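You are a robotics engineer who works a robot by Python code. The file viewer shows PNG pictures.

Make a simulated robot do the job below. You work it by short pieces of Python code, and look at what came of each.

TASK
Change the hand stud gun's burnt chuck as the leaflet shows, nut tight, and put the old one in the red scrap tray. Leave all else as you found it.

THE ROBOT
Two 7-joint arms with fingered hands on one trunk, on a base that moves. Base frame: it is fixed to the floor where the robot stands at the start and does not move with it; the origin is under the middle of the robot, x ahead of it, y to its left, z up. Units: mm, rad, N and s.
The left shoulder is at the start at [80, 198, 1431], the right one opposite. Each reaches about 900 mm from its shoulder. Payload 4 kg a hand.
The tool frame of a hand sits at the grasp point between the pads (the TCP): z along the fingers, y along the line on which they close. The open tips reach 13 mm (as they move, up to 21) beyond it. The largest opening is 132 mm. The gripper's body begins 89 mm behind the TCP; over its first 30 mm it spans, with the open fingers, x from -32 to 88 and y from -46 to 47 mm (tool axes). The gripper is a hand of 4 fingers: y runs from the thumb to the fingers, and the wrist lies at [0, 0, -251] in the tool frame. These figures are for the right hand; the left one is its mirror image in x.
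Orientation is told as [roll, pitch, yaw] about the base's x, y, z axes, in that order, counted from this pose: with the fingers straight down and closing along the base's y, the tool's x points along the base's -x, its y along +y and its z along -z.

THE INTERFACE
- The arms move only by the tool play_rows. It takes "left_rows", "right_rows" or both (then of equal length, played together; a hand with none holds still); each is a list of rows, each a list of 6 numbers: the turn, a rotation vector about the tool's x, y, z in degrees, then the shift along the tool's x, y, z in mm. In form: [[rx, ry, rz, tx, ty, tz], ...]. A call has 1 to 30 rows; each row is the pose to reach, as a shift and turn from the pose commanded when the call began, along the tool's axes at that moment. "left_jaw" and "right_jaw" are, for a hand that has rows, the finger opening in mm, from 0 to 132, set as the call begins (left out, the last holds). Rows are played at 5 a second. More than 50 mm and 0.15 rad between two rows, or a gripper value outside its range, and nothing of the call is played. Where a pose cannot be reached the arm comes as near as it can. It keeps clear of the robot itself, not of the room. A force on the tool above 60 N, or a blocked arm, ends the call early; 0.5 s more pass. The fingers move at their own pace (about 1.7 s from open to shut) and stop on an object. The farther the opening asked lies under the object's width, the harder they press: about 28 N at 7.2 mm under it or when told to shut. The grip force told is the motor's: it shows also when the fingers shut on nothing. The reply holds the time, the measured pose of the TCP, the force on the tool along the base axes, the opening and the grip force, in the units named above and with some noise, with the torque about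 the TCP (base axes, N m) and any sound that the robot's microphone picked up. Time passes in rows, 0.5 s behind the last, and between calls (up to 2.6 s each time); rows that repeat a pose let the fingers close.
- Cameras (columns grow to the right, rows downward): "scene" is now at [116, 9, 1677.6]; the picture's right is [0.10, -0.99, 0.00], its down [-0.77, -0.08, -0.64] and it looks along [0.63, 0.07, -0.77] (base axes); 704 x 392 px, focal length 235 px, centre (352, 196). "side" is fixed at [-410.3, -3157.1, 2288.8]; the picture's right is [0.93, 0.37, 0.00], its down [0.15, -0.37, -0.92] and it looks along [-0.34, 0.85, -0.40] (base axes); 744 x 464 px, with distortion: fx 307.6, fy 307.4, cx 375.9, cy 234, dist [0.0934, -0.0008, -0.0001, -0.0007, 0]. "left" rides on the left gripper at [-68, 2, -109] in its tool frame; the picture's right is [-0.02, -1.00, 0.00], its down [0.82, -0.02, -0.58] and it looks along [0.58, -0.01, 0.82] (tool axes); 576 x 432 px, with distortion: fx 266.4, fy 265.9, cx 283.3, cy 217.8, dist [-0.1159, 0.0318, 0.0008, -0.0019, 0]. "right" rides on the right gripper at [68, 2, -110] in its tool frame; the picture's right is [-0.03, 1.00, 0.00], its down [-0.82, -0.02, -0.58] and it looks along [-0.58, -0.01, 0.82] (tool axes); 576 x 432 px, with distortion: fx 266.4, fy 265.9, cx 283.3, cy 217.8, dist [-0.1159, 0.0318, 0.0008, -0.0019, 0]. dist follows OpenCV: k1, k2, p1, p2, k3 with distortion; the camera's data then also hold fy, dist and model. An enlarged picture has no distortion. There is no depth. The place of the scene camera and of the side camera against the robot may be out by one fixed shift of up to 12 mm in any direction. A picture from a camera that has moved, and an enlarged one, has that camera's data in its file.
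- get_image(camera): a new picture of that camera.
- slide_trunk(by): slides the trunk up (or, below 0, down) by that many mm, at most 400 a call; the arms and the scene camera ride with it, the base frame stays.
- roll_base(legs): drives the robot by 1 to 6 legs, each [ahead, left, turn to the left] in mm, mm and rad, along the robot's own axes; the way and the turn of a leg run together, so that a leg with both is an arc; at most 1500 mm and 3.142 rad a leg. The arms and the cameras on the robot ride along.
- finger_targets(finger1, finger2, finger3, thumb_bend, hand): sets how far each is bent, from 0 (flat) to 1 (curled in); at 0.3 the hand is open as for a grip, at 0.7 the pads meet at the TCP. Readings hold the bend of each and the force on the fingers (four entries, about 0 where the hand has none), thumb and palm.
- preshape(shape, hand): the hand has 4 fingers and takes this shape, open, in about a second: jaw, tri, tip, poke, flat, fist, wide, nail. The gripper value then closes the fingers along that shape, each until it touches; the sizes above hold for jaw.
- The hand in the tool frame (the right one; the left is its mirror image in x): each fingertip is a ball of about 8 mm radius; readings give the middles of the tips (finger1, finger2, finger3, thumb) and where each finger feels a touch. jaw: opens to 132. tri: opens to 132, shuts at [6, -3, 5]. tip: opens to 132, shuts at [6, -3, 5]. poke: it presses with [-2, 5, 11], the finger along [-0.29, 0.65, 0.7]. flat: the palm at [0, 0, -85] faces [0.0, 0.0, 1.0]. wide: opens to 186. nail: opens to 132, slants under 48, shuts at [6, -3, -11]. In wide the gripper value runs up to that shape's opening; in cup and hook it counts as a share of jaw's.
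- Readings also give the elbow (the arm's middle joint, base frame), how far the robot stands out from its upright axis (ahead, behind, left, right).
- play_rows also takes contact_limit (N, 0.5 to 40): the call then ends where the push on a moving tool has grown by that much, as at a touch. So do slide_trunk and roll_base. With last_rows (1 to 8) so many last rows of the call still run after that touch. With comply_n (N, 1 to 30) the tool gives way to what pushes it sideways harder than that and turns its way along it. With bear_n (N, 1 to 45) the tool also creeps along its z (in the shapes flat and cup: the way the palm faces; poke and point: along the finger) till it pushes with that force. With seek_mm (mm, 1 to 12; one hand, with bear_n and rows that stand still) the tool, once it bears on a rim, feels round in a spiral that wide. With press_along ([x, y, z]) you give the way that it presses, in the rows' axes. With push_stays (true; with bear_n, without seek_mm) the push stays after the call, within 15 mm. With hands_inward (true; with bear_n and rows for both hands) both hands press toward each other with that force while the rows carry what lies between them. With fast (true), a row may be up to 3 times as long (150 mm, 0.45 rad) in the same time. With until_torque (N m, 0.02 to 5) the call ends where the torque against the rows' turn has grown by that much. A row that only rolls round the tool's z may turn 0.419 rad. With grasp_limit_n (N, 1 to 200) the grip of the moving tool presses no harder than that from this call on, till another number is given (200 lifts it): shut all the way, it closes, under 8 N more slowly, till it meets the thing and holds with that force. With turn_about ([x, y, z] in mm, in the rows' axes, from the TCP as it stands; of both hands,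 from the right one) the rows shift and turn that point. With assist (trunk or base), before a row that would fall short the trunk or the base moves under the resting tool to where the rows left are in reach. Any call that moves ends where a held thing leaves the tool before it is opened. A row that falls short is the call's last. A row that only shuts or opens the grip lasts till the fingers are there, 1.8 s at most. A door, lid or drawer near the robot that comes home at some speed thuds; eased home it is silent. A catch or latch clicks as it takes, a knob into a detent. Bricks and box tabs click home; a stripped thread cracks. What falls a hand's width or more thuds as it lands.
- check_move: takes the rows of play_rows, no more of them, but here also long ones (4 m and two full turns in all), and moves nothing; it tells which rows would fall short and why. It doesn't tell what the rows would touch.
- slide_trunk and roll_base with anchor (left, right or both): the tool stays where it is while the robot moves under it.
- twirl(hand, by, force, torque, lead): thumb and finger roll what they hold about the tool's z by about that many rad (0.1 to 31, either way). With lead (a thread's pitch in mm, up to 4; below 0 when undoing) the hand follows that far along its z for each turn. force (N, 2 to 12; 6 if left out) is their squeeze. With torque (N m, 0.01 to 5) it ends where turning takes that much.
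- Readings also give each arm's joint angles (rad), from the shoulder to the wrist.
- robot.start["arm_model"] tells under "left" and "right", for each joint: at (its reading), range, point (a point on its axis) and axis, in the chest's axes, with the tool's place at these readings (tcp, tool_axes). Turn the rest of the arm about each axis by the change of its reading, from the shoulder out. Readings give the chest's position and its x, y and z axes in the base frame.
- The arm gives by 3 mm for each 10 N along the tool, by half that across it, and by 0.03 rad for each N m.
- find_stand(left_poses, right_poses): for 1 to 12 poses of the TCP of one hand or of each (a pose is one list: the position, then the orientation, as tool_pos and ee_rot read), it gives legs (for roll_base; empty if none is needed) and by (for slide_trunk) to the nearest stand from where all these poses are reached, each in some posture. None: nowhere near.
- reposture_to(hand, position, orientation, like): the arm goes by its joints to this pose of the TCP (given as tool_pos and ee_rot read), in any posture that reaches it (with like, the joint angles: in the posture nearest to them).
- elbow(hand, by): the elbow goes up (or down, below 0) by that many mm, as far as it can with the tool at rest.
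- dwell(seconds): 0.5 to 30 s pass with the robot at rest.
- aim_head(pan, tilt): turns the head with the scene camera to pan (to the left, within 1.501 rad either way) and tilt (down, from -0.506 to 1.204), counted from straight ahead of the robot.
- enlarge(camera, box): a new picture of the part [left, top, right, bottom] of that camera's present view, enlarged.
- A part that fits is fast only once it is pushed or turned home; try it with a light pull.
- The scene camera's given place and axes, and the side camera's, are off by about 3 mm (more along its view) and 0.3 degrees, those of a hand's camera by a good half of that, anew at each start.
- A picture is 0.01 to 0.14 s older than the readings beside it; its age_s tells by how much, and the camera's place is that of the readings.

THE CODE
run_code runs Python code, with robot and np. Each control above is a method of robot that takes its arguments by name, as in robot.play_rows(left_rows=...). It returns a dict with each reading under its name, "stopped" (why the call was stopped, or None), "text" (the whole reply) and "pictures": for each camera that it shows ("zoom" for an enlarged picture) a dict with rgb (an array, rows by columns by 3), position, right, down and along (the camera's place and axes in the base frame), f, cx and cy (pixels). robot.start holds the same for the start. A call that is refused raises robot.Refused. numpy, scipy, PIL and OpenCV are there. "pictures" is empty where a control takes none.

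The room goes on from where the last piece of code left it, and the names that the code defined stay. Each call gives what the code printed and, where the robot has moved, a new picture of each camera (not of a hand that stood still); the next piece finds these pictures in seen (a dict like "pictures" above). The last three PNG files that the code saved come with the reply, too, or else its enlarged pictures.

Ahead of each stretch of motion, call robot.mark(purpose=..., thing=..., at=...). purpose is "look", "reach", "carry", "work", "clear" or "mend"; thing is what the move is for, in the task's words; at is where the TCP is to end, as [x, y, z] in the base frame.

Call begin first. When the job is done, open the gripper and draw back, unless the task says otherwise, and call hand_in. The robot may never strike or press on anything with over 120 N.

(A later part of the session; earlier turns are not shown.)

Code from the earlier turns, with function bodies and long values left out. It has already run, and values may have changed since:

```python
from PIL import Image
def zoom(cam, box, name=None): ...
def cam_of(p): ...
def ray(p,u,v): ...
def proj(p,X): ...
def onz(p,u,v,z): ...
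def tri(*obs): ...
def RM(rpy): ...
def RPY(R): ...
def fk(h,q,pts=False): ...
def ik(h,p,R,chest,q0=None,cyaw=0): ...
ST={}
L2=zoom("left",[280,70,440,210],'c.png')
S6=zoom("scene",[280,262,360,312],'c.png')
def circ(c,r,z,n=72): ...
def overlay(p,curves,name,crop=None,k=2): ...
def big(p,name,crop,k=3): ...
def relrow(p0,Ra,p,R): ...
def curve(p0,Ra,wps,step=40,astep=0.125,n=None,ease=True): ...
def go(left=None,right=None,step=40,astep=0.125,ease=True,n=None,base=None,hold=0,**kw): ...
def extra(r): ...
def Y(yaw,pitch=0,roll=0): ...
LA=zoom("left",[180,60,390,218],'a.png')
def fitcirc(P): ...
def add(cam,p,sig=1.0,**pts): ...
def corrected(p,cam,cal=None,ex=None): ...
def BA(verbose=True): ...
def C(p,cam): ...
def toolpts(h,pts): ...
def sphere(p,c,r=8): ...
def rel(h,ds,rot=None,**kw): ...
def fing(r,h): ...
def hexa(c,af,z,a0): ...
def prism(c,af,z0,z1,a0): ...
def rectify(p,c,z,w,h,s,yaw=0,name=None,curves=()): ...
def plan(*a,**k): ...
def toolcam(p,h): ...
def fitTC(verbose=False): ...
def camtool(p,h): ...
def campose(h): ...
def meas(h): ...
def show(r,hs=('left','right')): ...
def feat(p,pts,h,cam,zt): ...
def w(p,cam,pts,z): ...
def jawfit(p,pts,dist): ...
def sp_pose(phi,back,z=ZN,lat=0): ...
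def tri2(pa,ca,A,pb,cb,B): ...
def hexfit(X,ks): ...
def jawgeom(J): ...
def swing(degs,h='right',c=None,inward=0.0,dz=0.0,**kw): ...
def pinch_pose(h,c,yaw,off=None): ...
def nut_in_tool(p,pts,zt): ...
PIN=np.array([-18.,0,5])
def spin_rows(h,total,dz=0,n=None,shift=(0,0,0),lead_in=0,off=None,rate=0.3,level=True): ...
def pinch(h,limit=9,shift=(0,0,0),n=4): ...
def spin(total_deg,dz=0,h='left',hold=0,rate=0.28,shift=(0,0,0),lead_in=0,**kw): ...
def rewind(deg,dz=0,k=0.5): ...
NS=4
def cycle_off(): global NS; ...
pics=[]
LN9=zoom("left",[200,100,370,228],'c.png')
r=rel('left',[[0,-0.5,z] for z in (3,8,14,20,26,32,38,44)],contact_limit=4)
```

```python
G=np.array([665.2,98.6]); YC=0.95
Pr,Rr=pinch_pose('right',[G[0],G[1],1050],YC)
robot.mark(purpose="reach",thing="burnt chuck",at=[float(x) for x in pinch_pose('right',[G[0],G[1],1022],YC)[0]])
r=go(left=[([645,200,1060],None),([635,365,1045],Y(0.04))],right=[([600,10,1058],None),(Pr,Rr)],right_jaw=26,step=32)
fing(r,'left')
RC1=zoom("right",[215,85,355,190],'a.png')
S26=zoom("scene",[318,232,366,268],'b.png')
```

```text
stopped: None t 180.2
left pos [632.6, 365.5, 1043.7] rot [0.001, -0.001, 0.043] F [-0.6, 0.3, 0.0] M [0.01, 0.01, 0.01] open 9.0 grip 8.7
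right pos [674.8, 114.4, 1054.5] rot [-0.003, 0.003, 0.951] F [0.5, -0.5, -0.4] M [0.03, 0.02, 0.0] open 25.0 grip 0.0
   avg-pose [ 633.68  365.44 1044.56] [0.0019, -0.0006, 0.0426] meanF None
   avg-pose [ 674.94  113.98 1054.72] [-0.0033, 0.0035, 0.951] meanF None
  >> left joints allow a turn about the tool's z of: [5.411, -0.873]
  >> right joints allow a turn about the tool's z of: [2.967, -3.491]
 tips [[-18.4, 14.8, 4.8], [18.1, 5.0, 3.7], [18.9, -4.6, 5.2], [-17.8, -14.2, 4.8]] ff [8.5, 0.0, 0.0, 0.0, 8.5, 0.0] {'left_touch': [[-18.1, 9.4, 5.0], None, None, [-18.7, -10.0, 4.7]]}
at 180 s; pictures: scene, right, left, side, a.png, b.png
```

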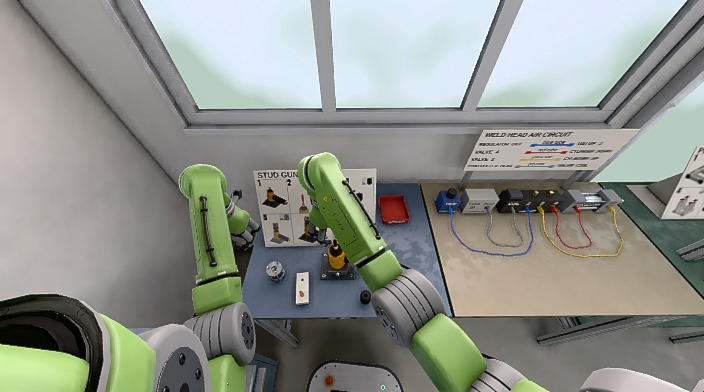

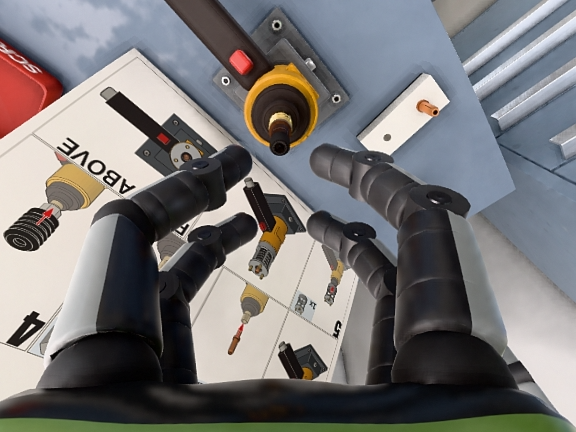

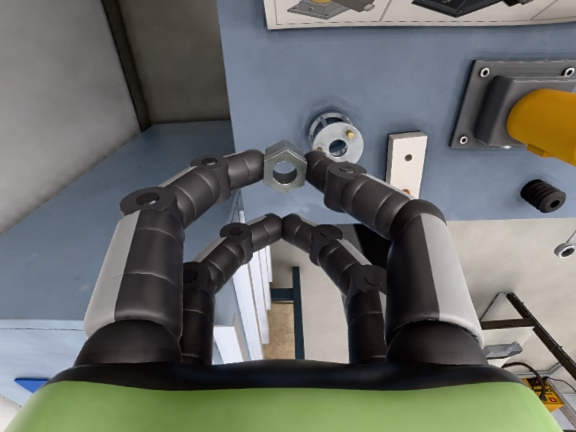

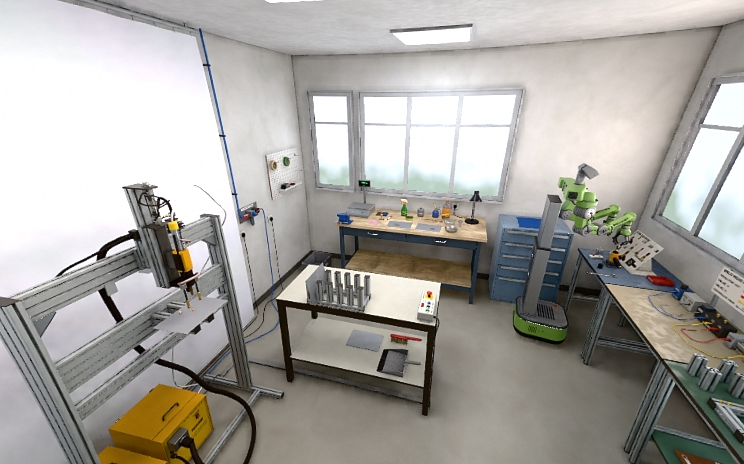

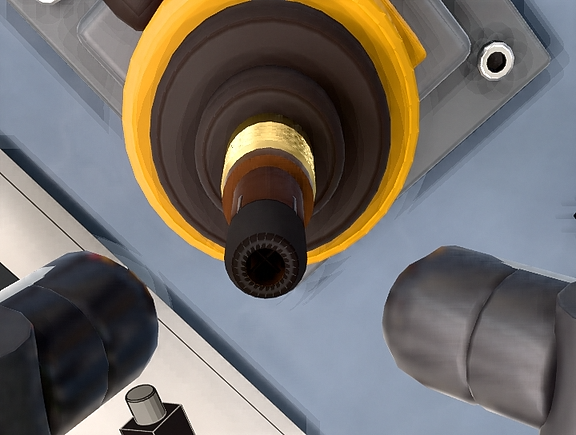

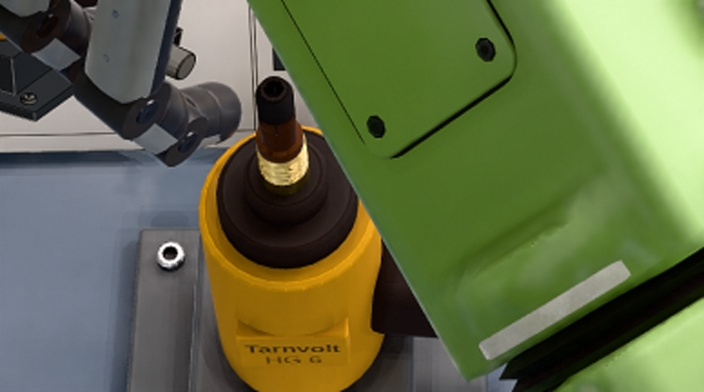

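```python
P,R=meas('right')
c=feat(RC1,[(265,268)],'right','right',P[2]-1034.5)[0]; print('tip in tool',c,'world',P+R@c, tri((C(RC1,'right'),265,268),(C(S26,'scene'),274,90)))
print('tips',feat(RC1,[(158,315),(384,318)],'right','right',5))
cw=P+R@(c-[0,0.5,0])
Pr,Rr=pinch_pose('right',[cw[0],cw[1],1022],YC)
r=go(right=[(Pr,Rr)],step=12)
RC2=zoom("right",[215,105,355,210],'a.png')
```

```text
tip in tool [19.09  0.05 20.22] world [ 663.82   98.37 1034.57] (array([ 664.83,   99.14, 1031.92]), [0.4, 0.4])
tips [[ 19.56 -11.98   5.  ]
 [ 18.56  13.79   5.  ]]
stopped: None t 181.4
right pos [673.6, 114.0, 1026.4] rot [0.002, 0.002, 0.952] F [0.0, 0.6, -0.9] M [-0.04, 0.01, -0.01] open 25.0 grip 0.0
   avg-pose [ 673.77  113.69 1026.28] [0.0016, 0.0013, 0.9517] meanF None
  >> right joints allow a turn about the tool's z of: [2.967, -3.491]
at 181 s; pictures: scene, right, side, a.png
```

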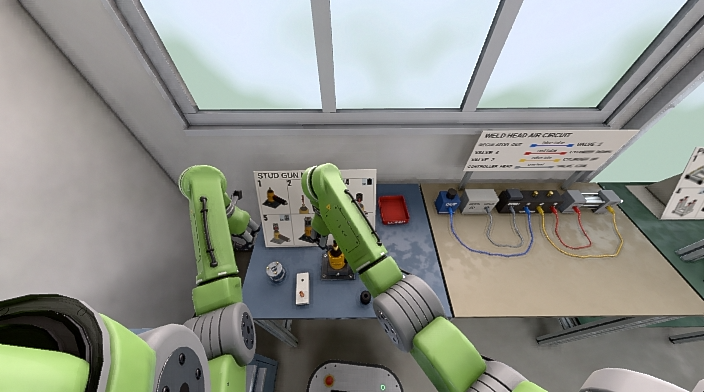

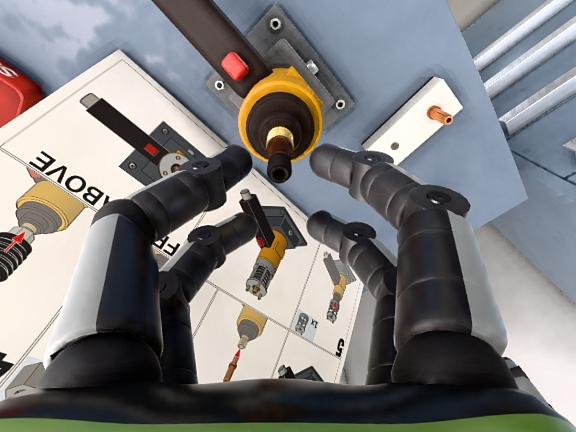

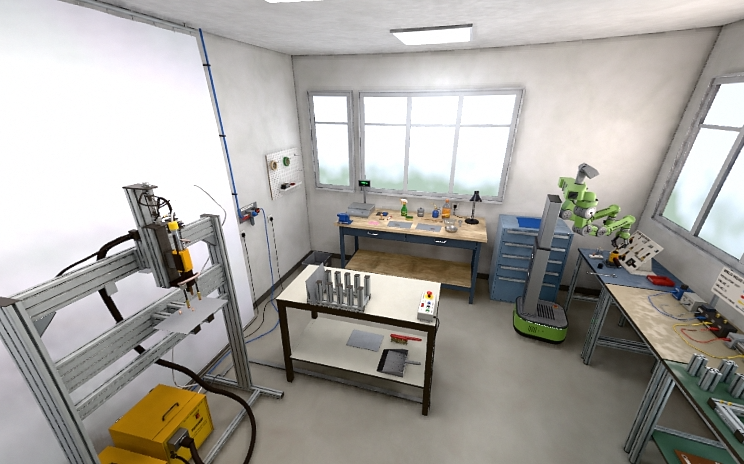

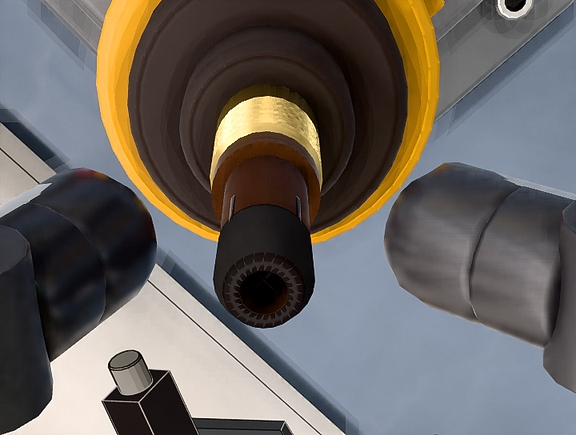

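```python
P,R=meas('right')
c=feat(RC2,[(264,291)],'right','right',P[2]-1034.5)[0]; print(c)
r=pinch('right',10,(np.clip(c[0]-18.2,-2,2),np.clip(c[1]-0.8,-2,2),0),n=5)
CH_SEAT=meas('right'); RC3=zoom("right",[215,105,355,210],'b.png')
t=r['right_touch']
if t and t[0] and t[3]:
    robot.mark(purpose="work",thing="burnt chuck",at=[674,113,1056])
    r=rel('right',[[0,0,z] for z in (2,5,10,16,23,30)],contact_limit=14); fing(r,'right')
RC4=zoom("right",[215,105,355,210],'a.png')
S27=zoom("scene",[318,226,366,262],'c.png')
```

```text
[18.52  0.23 -8.22]
stopped: None t 183.2
right pos [675.3, 111.7, 1027.4] rot [0.002, 0.002, 0.952] F [0.6, 0.0, 0.1] M [0.02, 0.02, -0.01] open 1.4 grip 10.1
   avg-pose [ 674.84  112.24 1026.72] [0.0023, 0.0014, 0.9509] meanF [-0.06, -0.31, 0.36]
 tips [[18.4, 10.8, 4.7], [-17.7, 4.3, 4.5], [-17.7, -7.2, 4.2], [17.9, -8.3, 4.0]] ff [9.5, 0.1, 0.0, 0.0, 9.7, 0.0] {'right_touch': [[17.8, 5.4, 5.7], None, None, [18.1, -3.5, 5.2]]}
  >> right joints allow a turn about the tool's z of: [2.967, -3.491]
stopped: None t 185.0
right pos [674.3, 113.7, 1057.4] rot [0.002, 0.0, 0.952] F [0.1, -0.4, -0.2] M [-0.04, -0.02, -0.01] open 1.4 grip 10.0
   avg-pose [ 674.9   112.78 1057.98] [0.0026, -0.0006, 0.9505] meanF None
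  >> right joints allow a turn about the tool's z of: [2.967, -3.491]
 tips [[18.4, 10.8, 4.7], [-17.7, 4.3, 4.5], [-17.7, -7.2, 4.2], [17.9, -8.3, 4.0]] ff [9.5, 0.0, 0.0, 0.0, 9.5, 0.1] {'right_touch': [[18.0, 5.1, 5.0], None, None, [17.9, -4.1, 4.5]]}
at 185 s; pictures: scene, right, side, b.png, a.png, c.png
```

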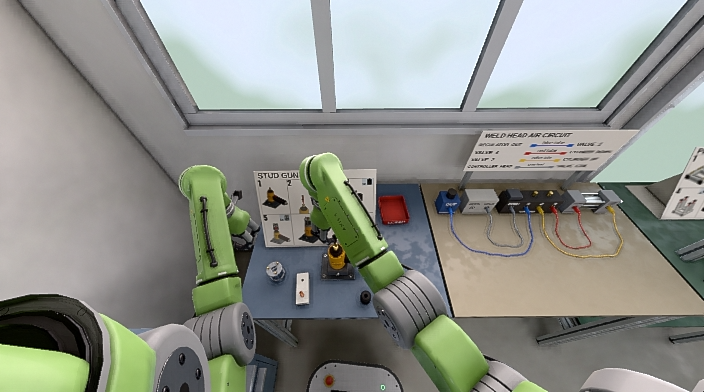

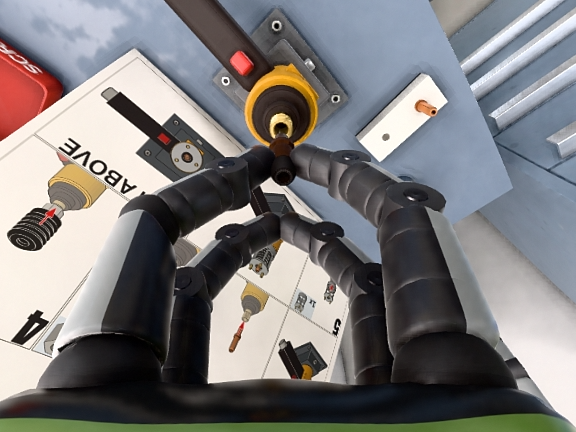

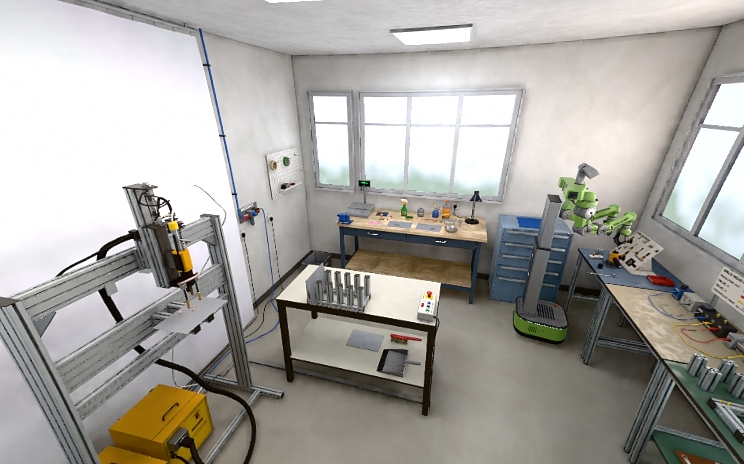

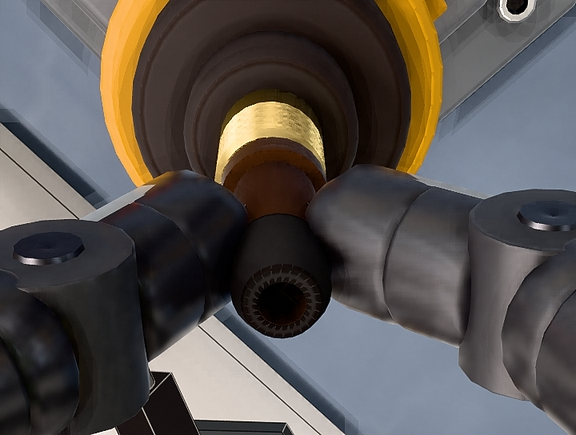

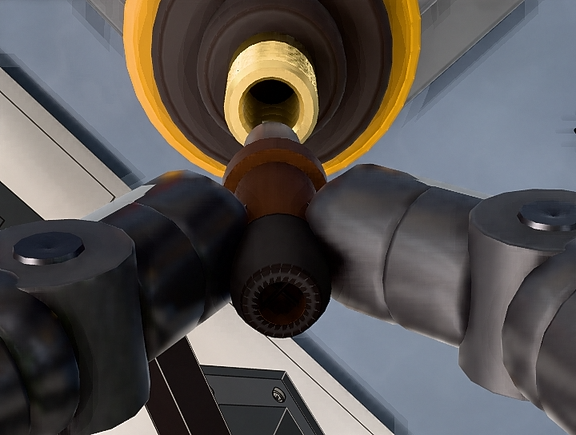

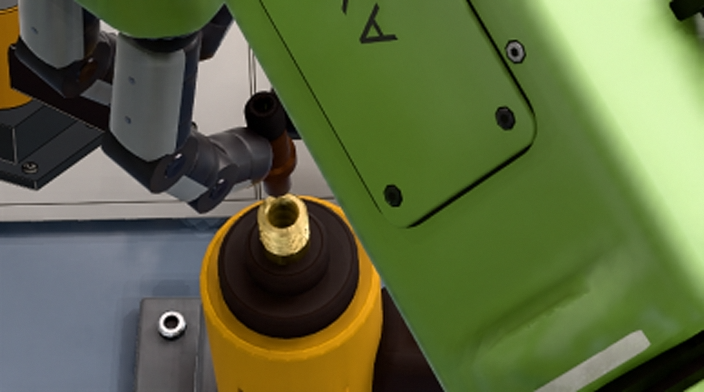

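```python
St=zoom("scene",[370,185,420,230],'a.png')
for uv in [(385,198),(406,197),(409,220),(383,222)]: print(onz(C(seen['scene'],'scene'),*uv,866))
Rt=Y(0.12,-0.6); bottom=np.array([935,-104,849.]); off_b=np.array([18,0,5+36.5])
Pt=bottom-Rt@off_b; print(Pt)
wp=[([684,70,1064],Y(0.85)),([735,-70,1030],Y(0.35,-0.15)),([850,-106,955],Y(0.12,-0.5)),(Pt+[0,0,10],Rt)]
rows=plan(right=wp); print(len(rows['right_rows'])); print(robot.check_move(**rows)['text'])
```

```text
[982.91 -66.62 866.  ]
[ 997.3  -158.47  866.  ]
[ 876.44 -164.63  866.  ]
[856.73 -59.45 866.  ]
[ 926.49 -105.03  893.41]
13
every row is in reach
right fingertips at the last pose, as now bent (base frame): [[914.0, -95.0, 890.0], [944.0, -99.0, 910.0], [945.0, -110.0, 910.0], [916.0, -115.0, 890.0]]
at 185 s; pictures: scene, side, a.png
```

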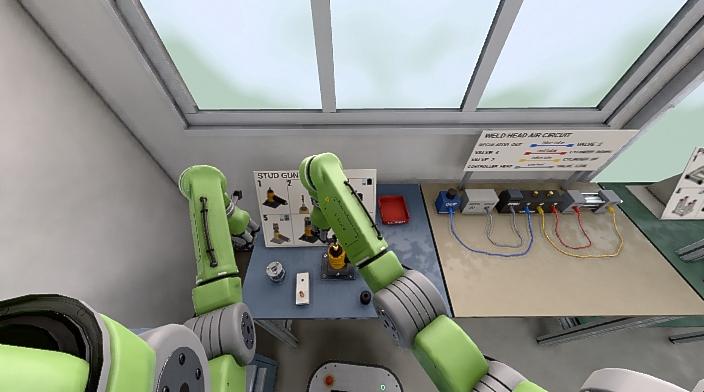

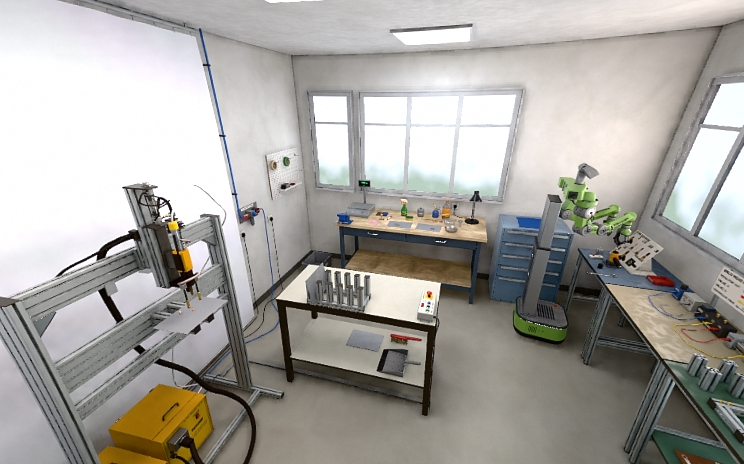

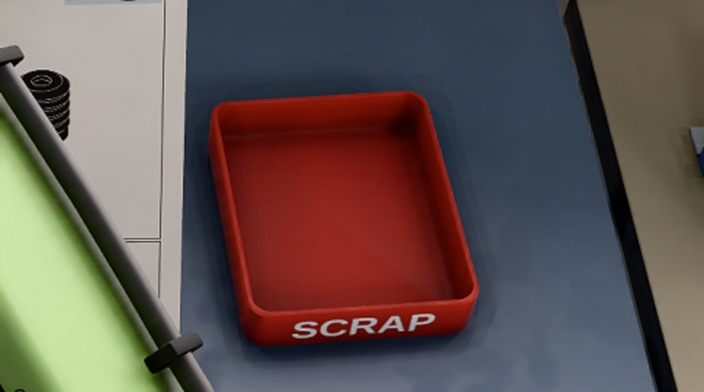

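```python
robot.mark(purpose="carry",thing="burnt chuck",at=[926,-105,890])
r=go(right=wp); fing(r,'right')
r=rel('right',[[0,0,-z] for z in (4,8,11,13,15,17)],contact_limit=1.5); fing(r,'right')
RT1=zoom("right",[150,40,420,242],'a.png')
```

```text
stopped: None t 188.8
right pos [928.7, -103.9, 906.7] rot [0.002, -0.599, 0.117] F [0.7, -0.1, -0.2] M [0.0, -0.02, -0.03] open 0.6 grip 9.8
   avg-pose [ 927.51 -104.15  906.56] [0.0016, -0.5997, 0.1176] meanF None
  >> right joints allow a turn about the tool's z of: [1.571, -4.363]
 tips [[18.4, 10.8, 4.7], [-17.7, 4.3, 4.5], [-17.7, -7.2, 4.2], [17.5, -9.3, 5.7]] ff [9.8, 0.0, 0.1, 0.1, 9.8, 0.0] {'right_touch': [[17.9, 6.0, 4.1], None, None, [18.3, -3.7, 6.2]]}
stopped: None t 190.4
right pos [927.7, -104.5, 888.7] rot [0.002, -0.599, 0.117] F [-0.7, -1.1, 1.3] M [0.01, 0.0, 0.05] open 0.6 grip 9.8
   avg-pose [ 926.3  -104.83  887.51] [0.0004, -0.5992, 0.118] meanF None
  >> right joints allow a turn about the tool's z of: [1.571, -4.363]
 tips [[18.4, 10.8, 4.7], [-17.7, 4.3, 4.5], [-17.7, -7.2, 4.2], [17.5, -9.3, 5.7]] ff [10.0, 0.0, 0.0, 0.0, 10.0, 0.0] {'right_touch': [[18.4, 6.2, 5.8], None, None, [18.1, -4.4, 5.8]]}
at 190 s; pictures: scene, right, side, a.png
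```

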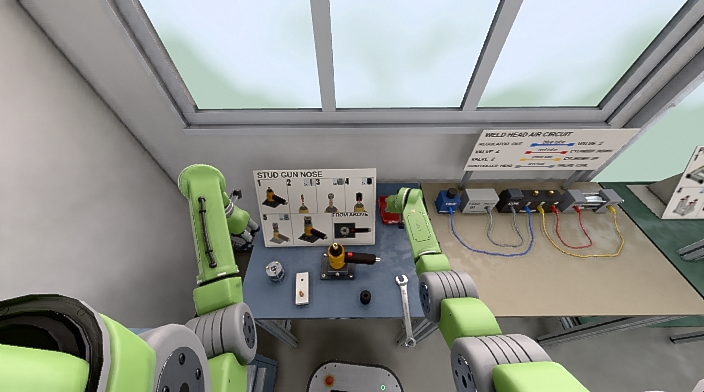

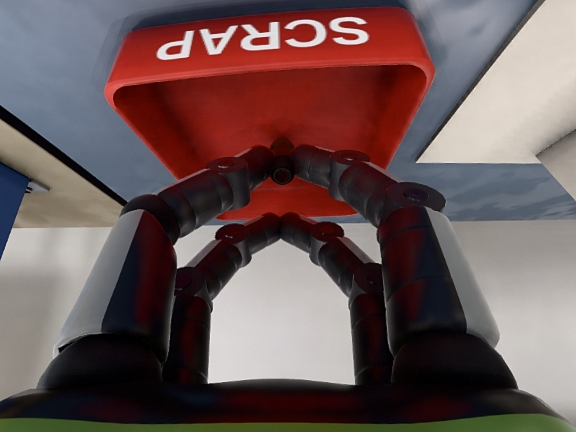

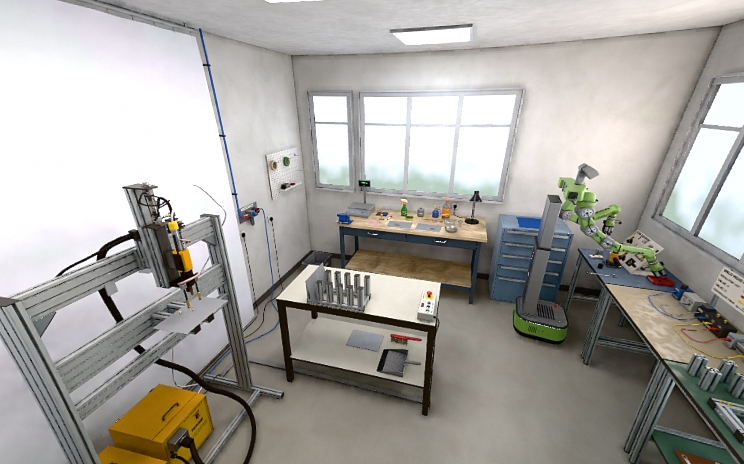

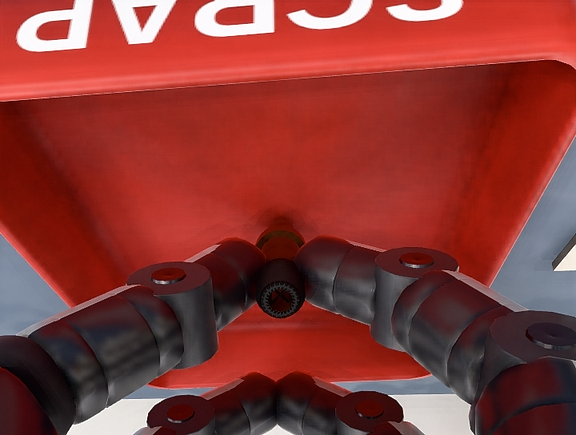

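```python
robot.mark(purpose="clear",thing="burnt chuck",at=[850,-108,960])
r=rel('right',[[0,0,0]]*2,right_jaw=26,grasp_limit_n=200)
NC=np.array([547.8,201.3]); YP=0.55
Pr,Rr=pinch_pose('right',[NC[0],NC[1],908],YP)
wp=[([865,-108,950],Y(0.12,-0.5)),([700,-95,1005],Y(0.25,-0.1)),([572,15,1000],Y(0.45)),([553,150,965],Y(YP)),(Pr+[0,0,18],Rr),(Pr,Rr)]
rows=plan(right=wp,step=44); print(len(rows['right_rows'])); t=robot.check_move(**rows)['text']; print(t)
if t.startswith('every row'):
    robot.mark(purpose="reach",thing="new chuck",at=[float(x) for x in pinch_pose('right',[NC[0],NC[1],880],YP)[0]])
    r=go(right=wp,step=44)
    RD1=zoom("right",[215,85,355,190],'a.png')
    St=zoom("scene",[370,185,420,230],'b.png')
    LD1=zoom("left",[370,120,470,220],'c.png')
```

```text
stopped: None t 192.6
right pos [928.0, -104.9, 888.6] rot [0.002, -0.599, 0.117] F [-0.1, -0.3, -0.4] M [0.02, 0.0, 0.0] open 26.5 grip 0.0
   avg-pose [ 926.59 -105.24  887.44] [0.0004, -0.599, 0.118] meanF [0.02, 0.02, 0.15]
  >> right joints allow a turn about the tool's z of: [1.571, -4.363]
17
every row is in reach
right fingertips at the last pose, as now bent (base frame): [[536.0, 219.0, 905.0], [567.0, 237.0, 907.0], [589.0, 201.0, 907.0], [558.0, 183.0, 907.0]]
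stopped: None t 196.5
right pos [562.1, 209.4, 912.9] rot [-0.003, 0.0, 0.555] F [0.5, 0.6, -0.3] M [0.02, -0.01, 0.0] open 26.5 grip 0.0
   avg-pose [561.71 209.11 912.2 ] [-0.0035, -0.0006, 0.5536] meanF None
  >> right joints allow a turn about the tool's z of: [1.745, -4.363]
at 196 s; pictures: scene, right, side, a.png, b.png, c.png
```

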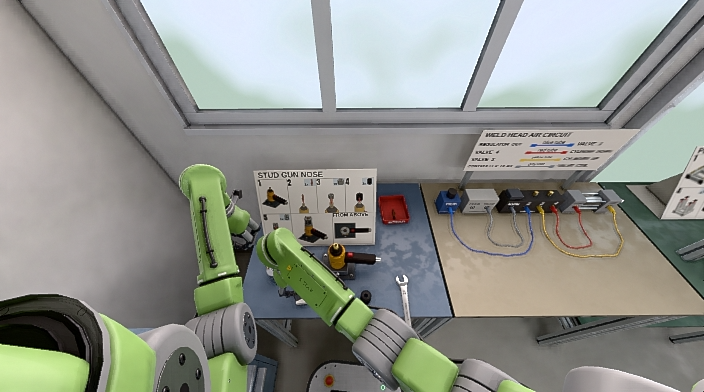

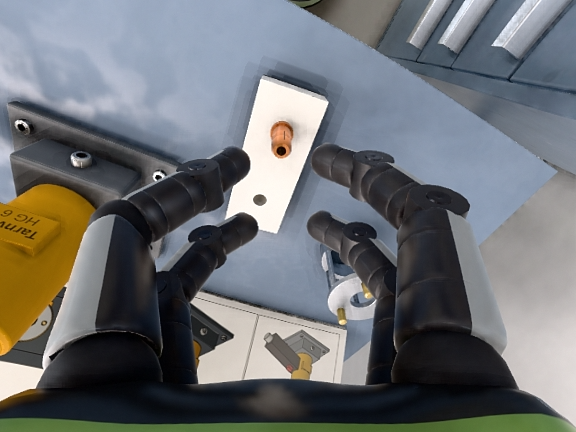

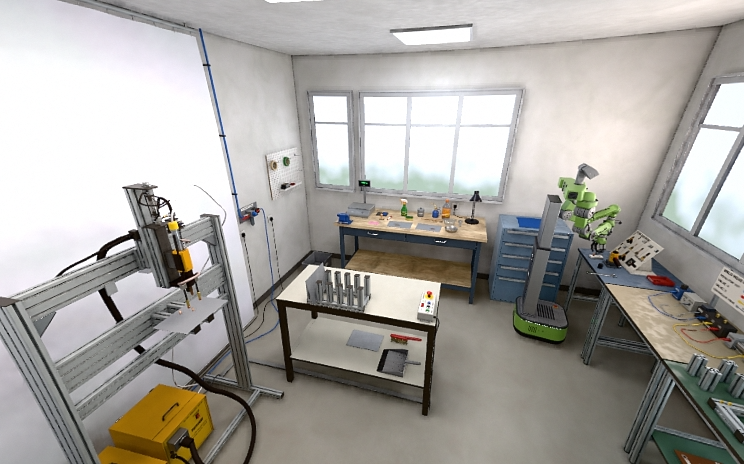

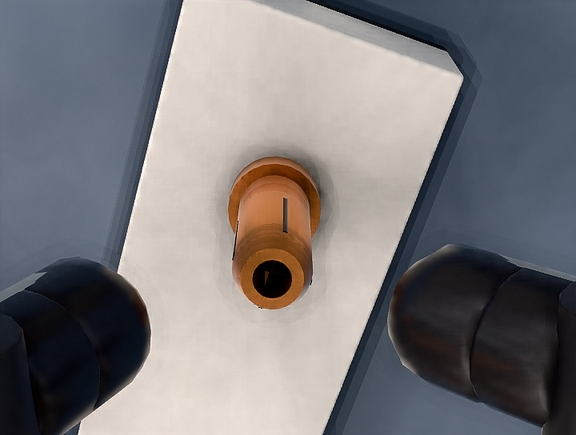

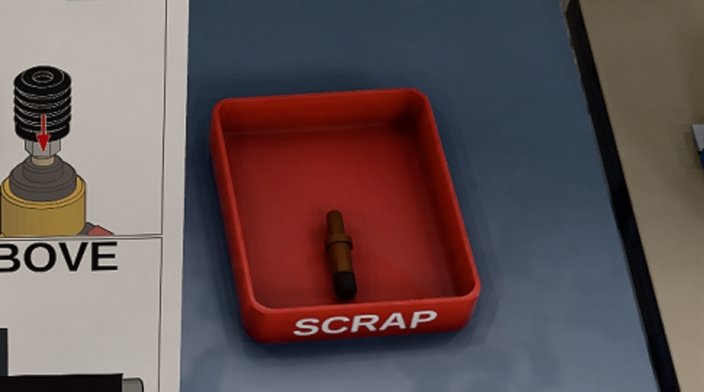

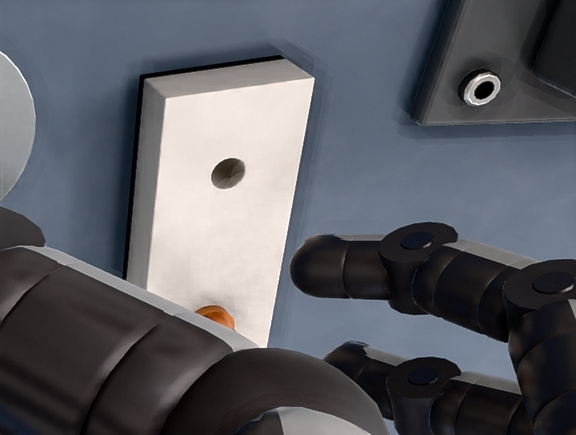

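```python
P,R=meas('right')
c=feat(RD1,[(272,279)],'right','right',P[2]-892.3)[0]; print('tip in tool',c,'world',P+R@c)
print(tri((C(RD1,'right'),272,279),(C(L2,'left'),199,375),(C(LA,'left'),466,412),(C(S6,'scene'),202,243)))
cw=P+R@(c-[0.2,0.6,0])
Pr,Rr=pinch_pose('right',[cw[0],cw[1],879.8],YP)
r=go(right=[(Pr,Rr)],step=12)
RD2=zoom("right",[215,105,355,210],'a.png')
```

```text
tip in tool [17.76  0.9  19.9 ] world [546.18 200.48 892.29]
(array([547.32, 201.09, 891.47]), [1.6, 0.15, 1.01, 0.89])
stopped: None t 197.6
right pos [562.9, 211.0, 884.2] rot [-0.001, -0.004, 0.552] F [-0.6, -0.3, -0.5] M [0.0, -0.02, -0.02] open 26.5 grip 0.0
   avg-pose [562.69 210.44 883.5 ] [-0.0018, -0.0035, 0.5523] meanF None
  >> right joints allow a turn about the tool's z of: [1.571, -4.363]
at 198 s; pictures: scene, right, side, a.png
```

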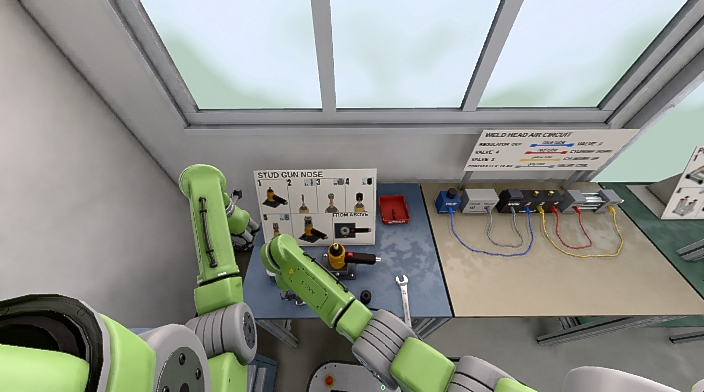

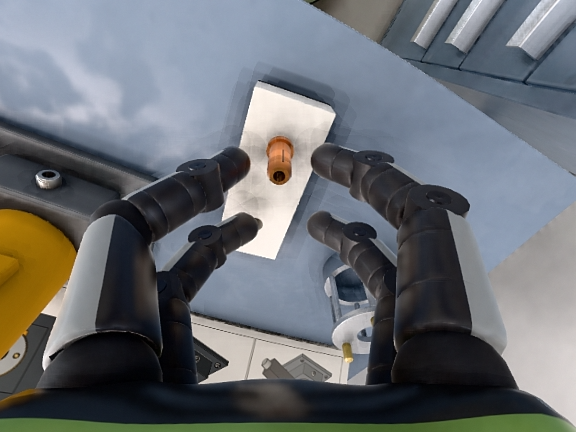

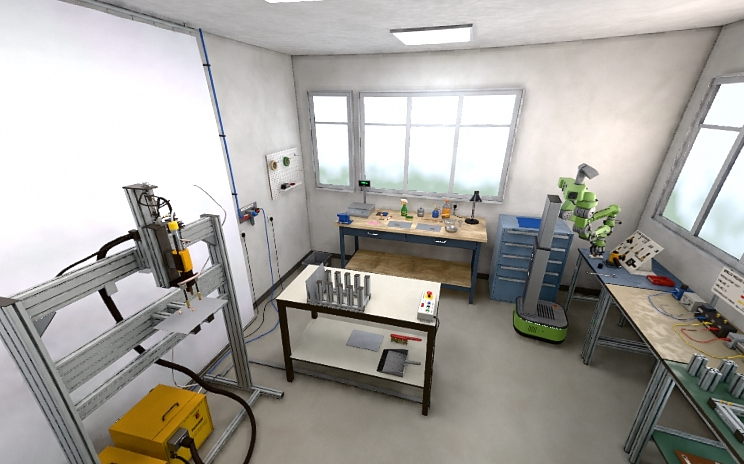

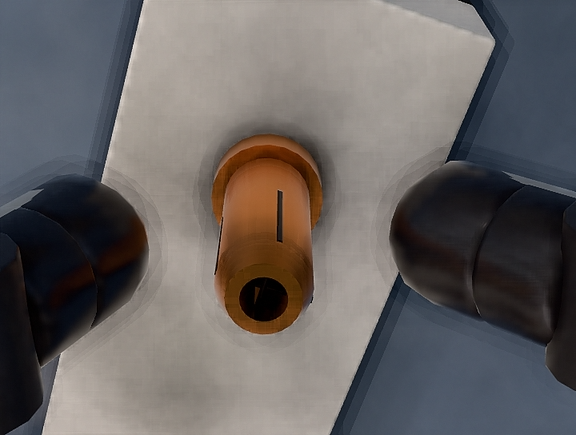

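```python
P,R=meas('right')
c=feat(RD2,[(263,298)],'right','right',P[2]-892.0)[0]; print(c)
r=pinch('right',10,(np.clip(c[0]-18.2,-1,1),np.clip(c[1]-0.5,-1,1),0),n=5)
RD3=zoom("right",[215,105,355,210],'b.png'); NEW_SEAT=meas('right')
t=r['right_touch']
if t and t[0] and t[3]:
    robot.mark(purpose="carry",thing="new chuck",at=[675,112,1026])
    r=rel('right',[[0,0,z] for z in (2,5,10,16,23,30)],contact_limit=8); fing(r,'right')
RD4=zoom("right",[215,105,355,210],'a.png')
```

```text
[17.86  0.11 -8.5 ]
stopped: None t 199.4
right pos [563.0, 210.5, 884.5] rot [-0.001, -0.004, 0.552] F [-1.4, 1.4, 0.5] M [-0.01, 0.02, 0.0] open 3.7 grip 9.6
   avg-pose [562.81 209.99 883.81] [-0.0016, -0.0037, 0.552] meanF [0.0, 0.06, 0.32]
 tips [[17.6, 9.8, 6.3], [-17.8, 4.9, 4.1], [-17.9, -5.4, 4.2], [17.8, -10.8, 4.9]] ff [10.0, 0.0, 0.1, 0.0, 9.7, 0.0] {'right_touch': [[19.0, 4.3, 6.2], None, None, [17.9, -6.0, 5.2]]}
  >> right joints allow a turn about the tool's z of: [1.571, -4.363]
stopped: None t 201.3
right pos [562.7, 208.8, 913.5] rot [-0.001, -0.004, 0.552] F [0.0, -1.3, 0.7] M [0.0, -0.03, 0.0] open 3.4 grip 10.3
   avg-pose [562.87 209.1  913.45] [-0.0022, -0.0041, 0.5525] meanF None
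  >> right joints allow a turn about the tool's z of: [1.745, -4.363]
 tips [[17.6, 9.8, 6.3], [-17.8, 4.9, 4.1], [-17.9, -5.4, 4.2], [17.8, -10.8, 4.9]] ff [9.8, 0.0, 0.1, 0.1, 9.9, 0.1] {'right_touch': [[19.6, 3.9, 5.9], None, None, [18.3, -6.0, 5.3]]}
at 201 s; pictures: scene, right, side, b.png, a.png
```

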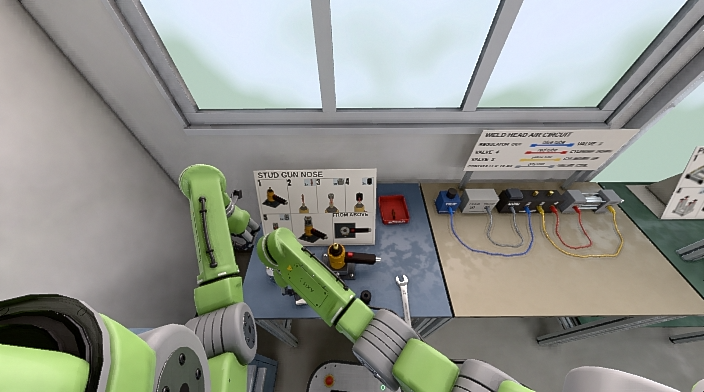

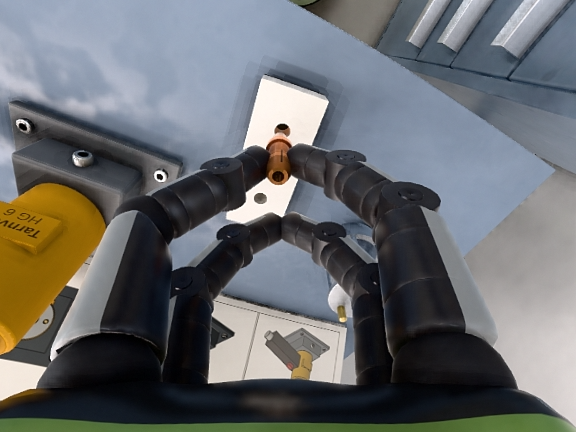

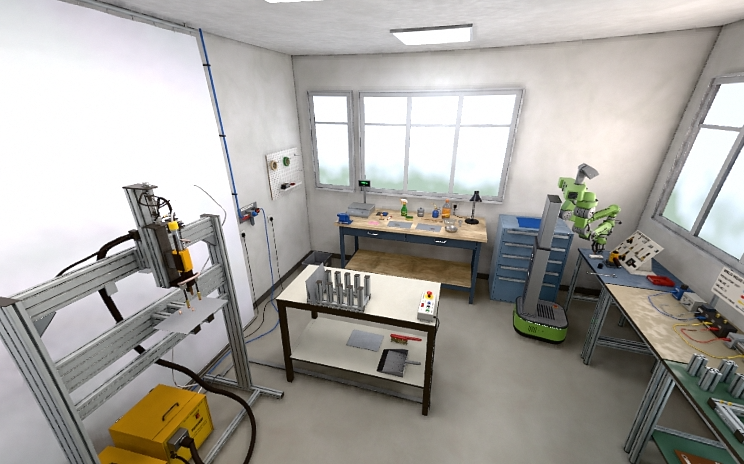

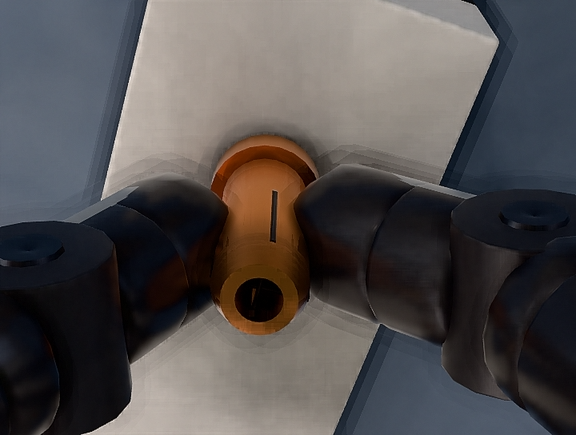

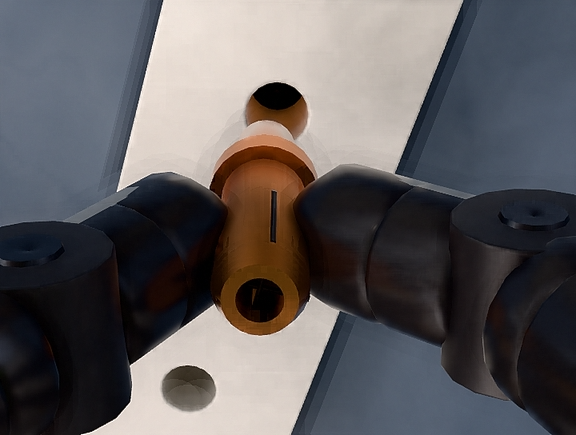

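```python
def ft(p,uv,z): return feat(p,[uv],'right','right',z)[0]
print('old seated', ft(RC3,(281,300),-8),ft(RC3,(274.5,185),21))
print('old',ft(RC4,(280,300),-8),ft(RC4,(274,185),21),ft(RC4,(271.5,135),39), 'hole',ft(RC4,(271,106),54.2))
print('new',ft(RD4,(259.5,300),-8.3),ft(RD4,(264.5,185),21),ft(RD4,(268.5,135),39),'hole',ft(RD4,(277,111),52.5))
print('new free',ft(RD2,(263,298),-8.3),ft(RD2,(268,185),21))
print('old free',ft(RC2,(264,291),-8.3),ft(RC2,(265.5,185),21))
```

```text
old seated [17.34  1.95 -8.  ] [18.77  1.24 21.  ]
old [17.35  1.85 -8.  ] [18.77  1.17 21.  ] [19.18  0.78 39.  ] hole [18.6   0.61 54.2 ]
new [17.55 -0.26 -8.3 ] [18.8  -0.01 21.  ] [19.19  0.36 39.  ] hole [18.35  1.51 52.5 ]
new free [17.77  0.11 -8.3 ] [18.79  0.42 21.  ]
old free [18.56  0.24 -8.3 ] [18.8   0.11 21.  ]
at 201 s; pictures: none, as the robot has not moved
```

```python
r=go(right=[([566,206,975],Y(0.58)),([605,172,1052],Y(0.75)),([655,130,1062],Y(0.92)),([675,112.7,1057],Y(YC))],step=30); fing(r,'right')
RD5=zoom("right",[215,105,355,210],'a.png')
S28=zoom("scene",[318,226,366,262],'b.png')
```

```text
stopped: None t 204.0
right pos [677.3, 113.1, 1056.7] rot [0.005, 0.0, 0.95] F [0.5, 0.3, -0.9] M [0.01, -0.01, -0.02] open 3.4 grip 10.3
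   avg-pose [ 676.57  113.   1057.76] [0.004, -0.0001, 0.9498] meanF None
  >> right joints allow a turn about the tool's z of: [2.967, -3.491]
 tips [[17.6, 9.8, 6.3], [-17.8, 4.9, 4.1], [-17.9, -5.4, 4.2], [17.8, -10.8, 4.9]] ff [9.9, 0.0, 0.0, 0.0, 9.9, 0.0] {'right_touch': [[19.6, 3.2, 6.4], None, None, [18.3, -6.0, 5.8]]}
at 204 s; pictures: scene, right, side, a.png, b.png
```

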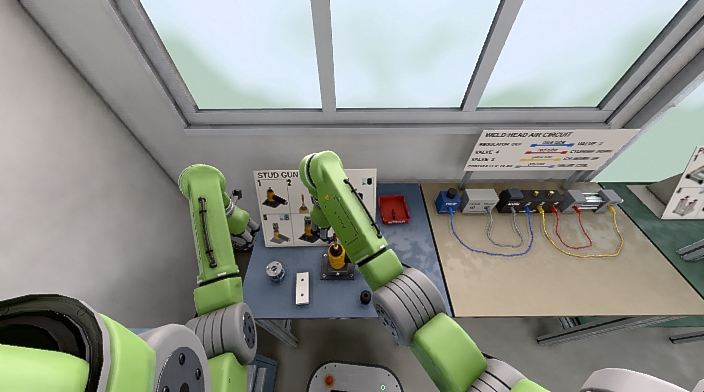

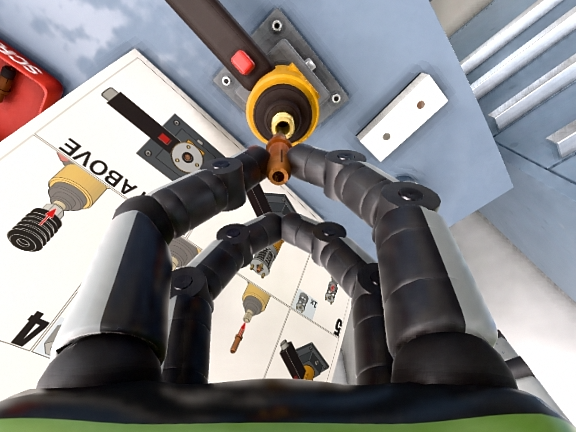

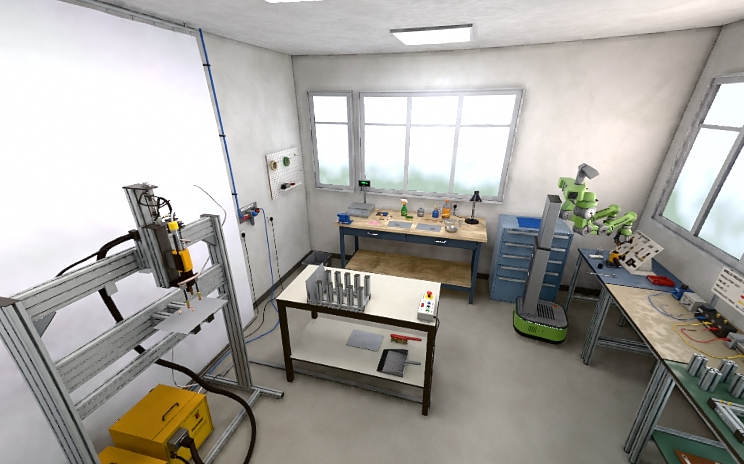

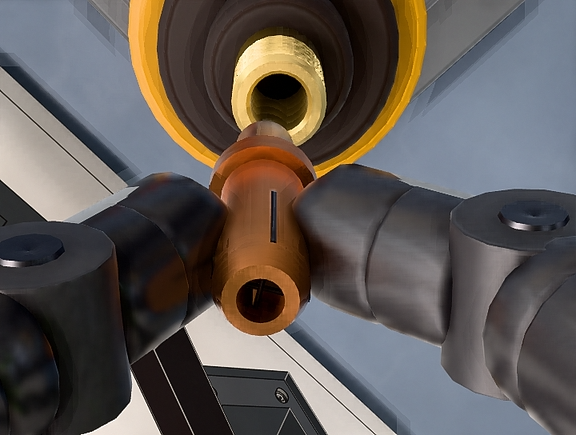

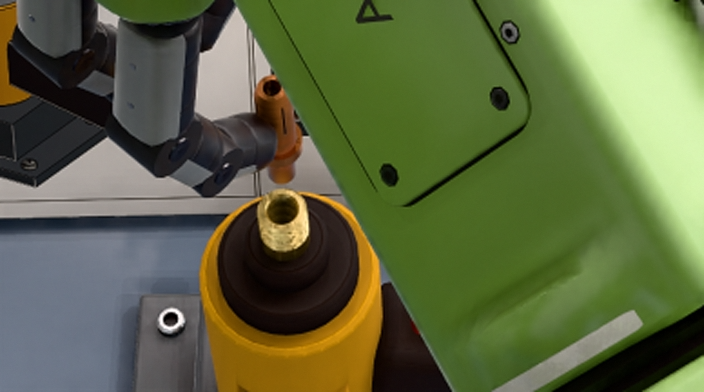

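```python
h_=ft(RD5,(278.5,101),54.0); s_=ft(RD5,(266.5,135),39); print(h_,s_)
d=[h_[0]-18.6,h_[1]-s_[1]+0.05]
r=robot.play_rows(right_rows=[[0,0,0,float(d[0]*k),float(d[1]*k),z] for k,z in((0.7,4),(1,10))]); show(r,['right'])
RD6=zoom("right",[239,105,323,168],'a.png')
S29=zoom("scene",[318,226,366,262],'b.png')
```

```text
[19.38  1.76 54.  ] [19.19  0.09 39.  ]
stopped: None t 204.9
right pos [674.1, 114.5, 1048.5] rot [0.003, -0.001, 0.95] F [-0.9, -0.1, 0.1] M [-0.03, -0.02, 0.0] open 3.4 grip 10.1
   avg-pose [ 674.2   114.18 1048.04] [0.0029, 0.0003, 0.9492] meanF None
at 205 s; pictures: scene, right, side, a.png, b.png
```

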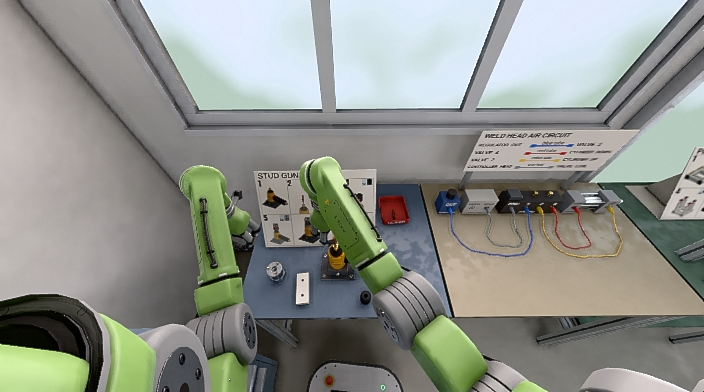

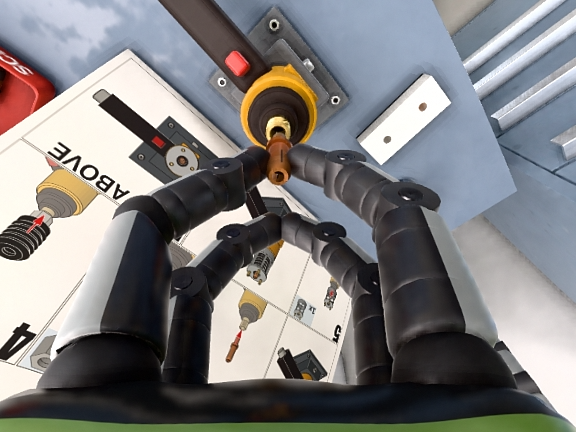

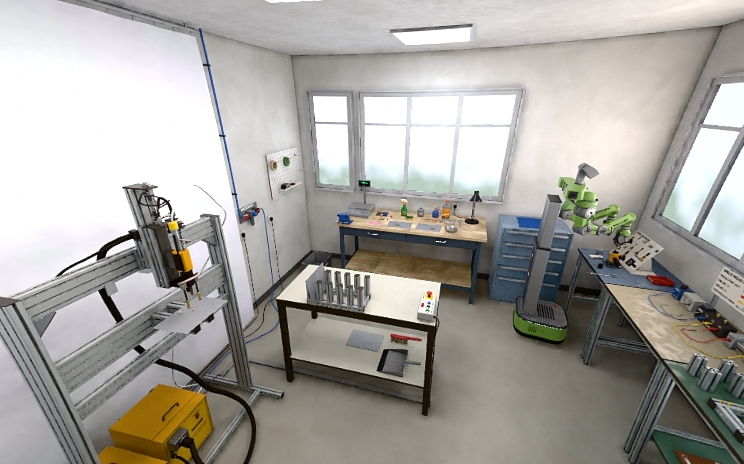

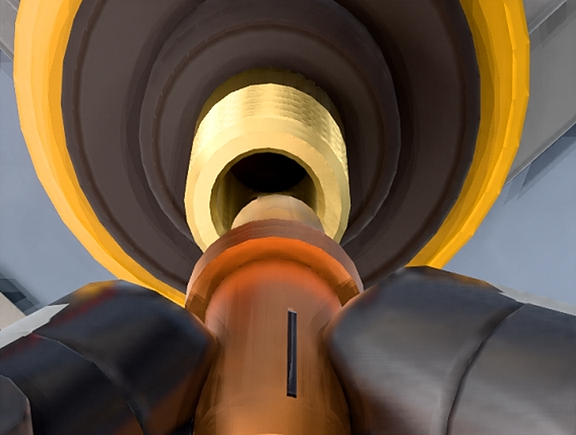

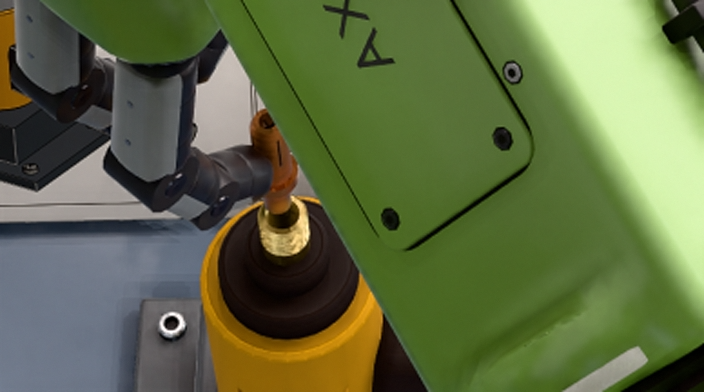

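```python
P,R=meas('right')
for zt in (43.2,44.2,45.2):
    F=feat(RD6,[(208,205),(325,205),(266,147.5),(186,200),(350,200)],'right','right',zt); c=(F[0]+F[1])/2; rr=np.linalg.norm(F[0]-F[1])/2
    print(zt,'hole y',c[1].round(2),'r',rr.round(2),'x from near edge',(F[2,0]-rr).round(2),'outer r',(np.linalg.norm(F[3]-F[4])/2).round(2))
F=feat(RC4,[(243,106),(299,106),(271,77)],'right','right',54.2); rr=np.linalg.norm(F[0]-F[1])/2; print('ref',(F[0]+F[1])/2,rr,F[2,0]-rr)
for zt in (37,39,41):
    F=feat(RD6,[(232,225),(322,225),(277,195)],'right','right',zt); print('shank',zt,(F[0]+F[1])/2,np.linalg.norm(F[0]-F[1])/2,F[2])
F=feat(RD6,[(186,305),(364,305),(275,235)],'right','right',21); print('collar',(F[0]+F[1])/2,np.linalg.norm(F[0]-F[1])/2,F[2])
print(tri((C(RD5,'right'),259.5,301),(C(S28,'scene'),271,87)),tri((C(RD5,'right'),278.5,101),(C(S28,'scene'),284,206)))
```

```text
43.2 hole y -1.12 r 5.01 x from near edge 18.82 outer r 7.01
44.2 hole y -1.15 r 5.04 x from near edge 18.51 outer r 7.05
45.2 hole y -1.18 r 5.07 x from near edge 18.19 outer r 7.1
ref [18.6   0.61 54.2 ] 4.2109487331299675 18.637109210070506
shank 37 [19.3  -0.15 37.  ] 3.7181726441307643 [21.77 -0.07 37.  ]
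shank 39 [18.64 -0.19 39.  ] 3.769567460958876 [21.15 -0.11 39.  ]
shank 41 [17.98 -0.23 41.  ] 3.8209622777869874 [20.52 -0.15 41.  ]
collar [18.5  -0.16 21.  ] 6.718070773644085 [23.84  0.02 21.  ]
(array([ 665.97,   98.59, 1067.38]), [0.18, 0.18]) (array([ 662.66,   97.91, 1007.18]), [0.21, 0.21])
at 205 s; pictures: none, as the robot has not moved
```

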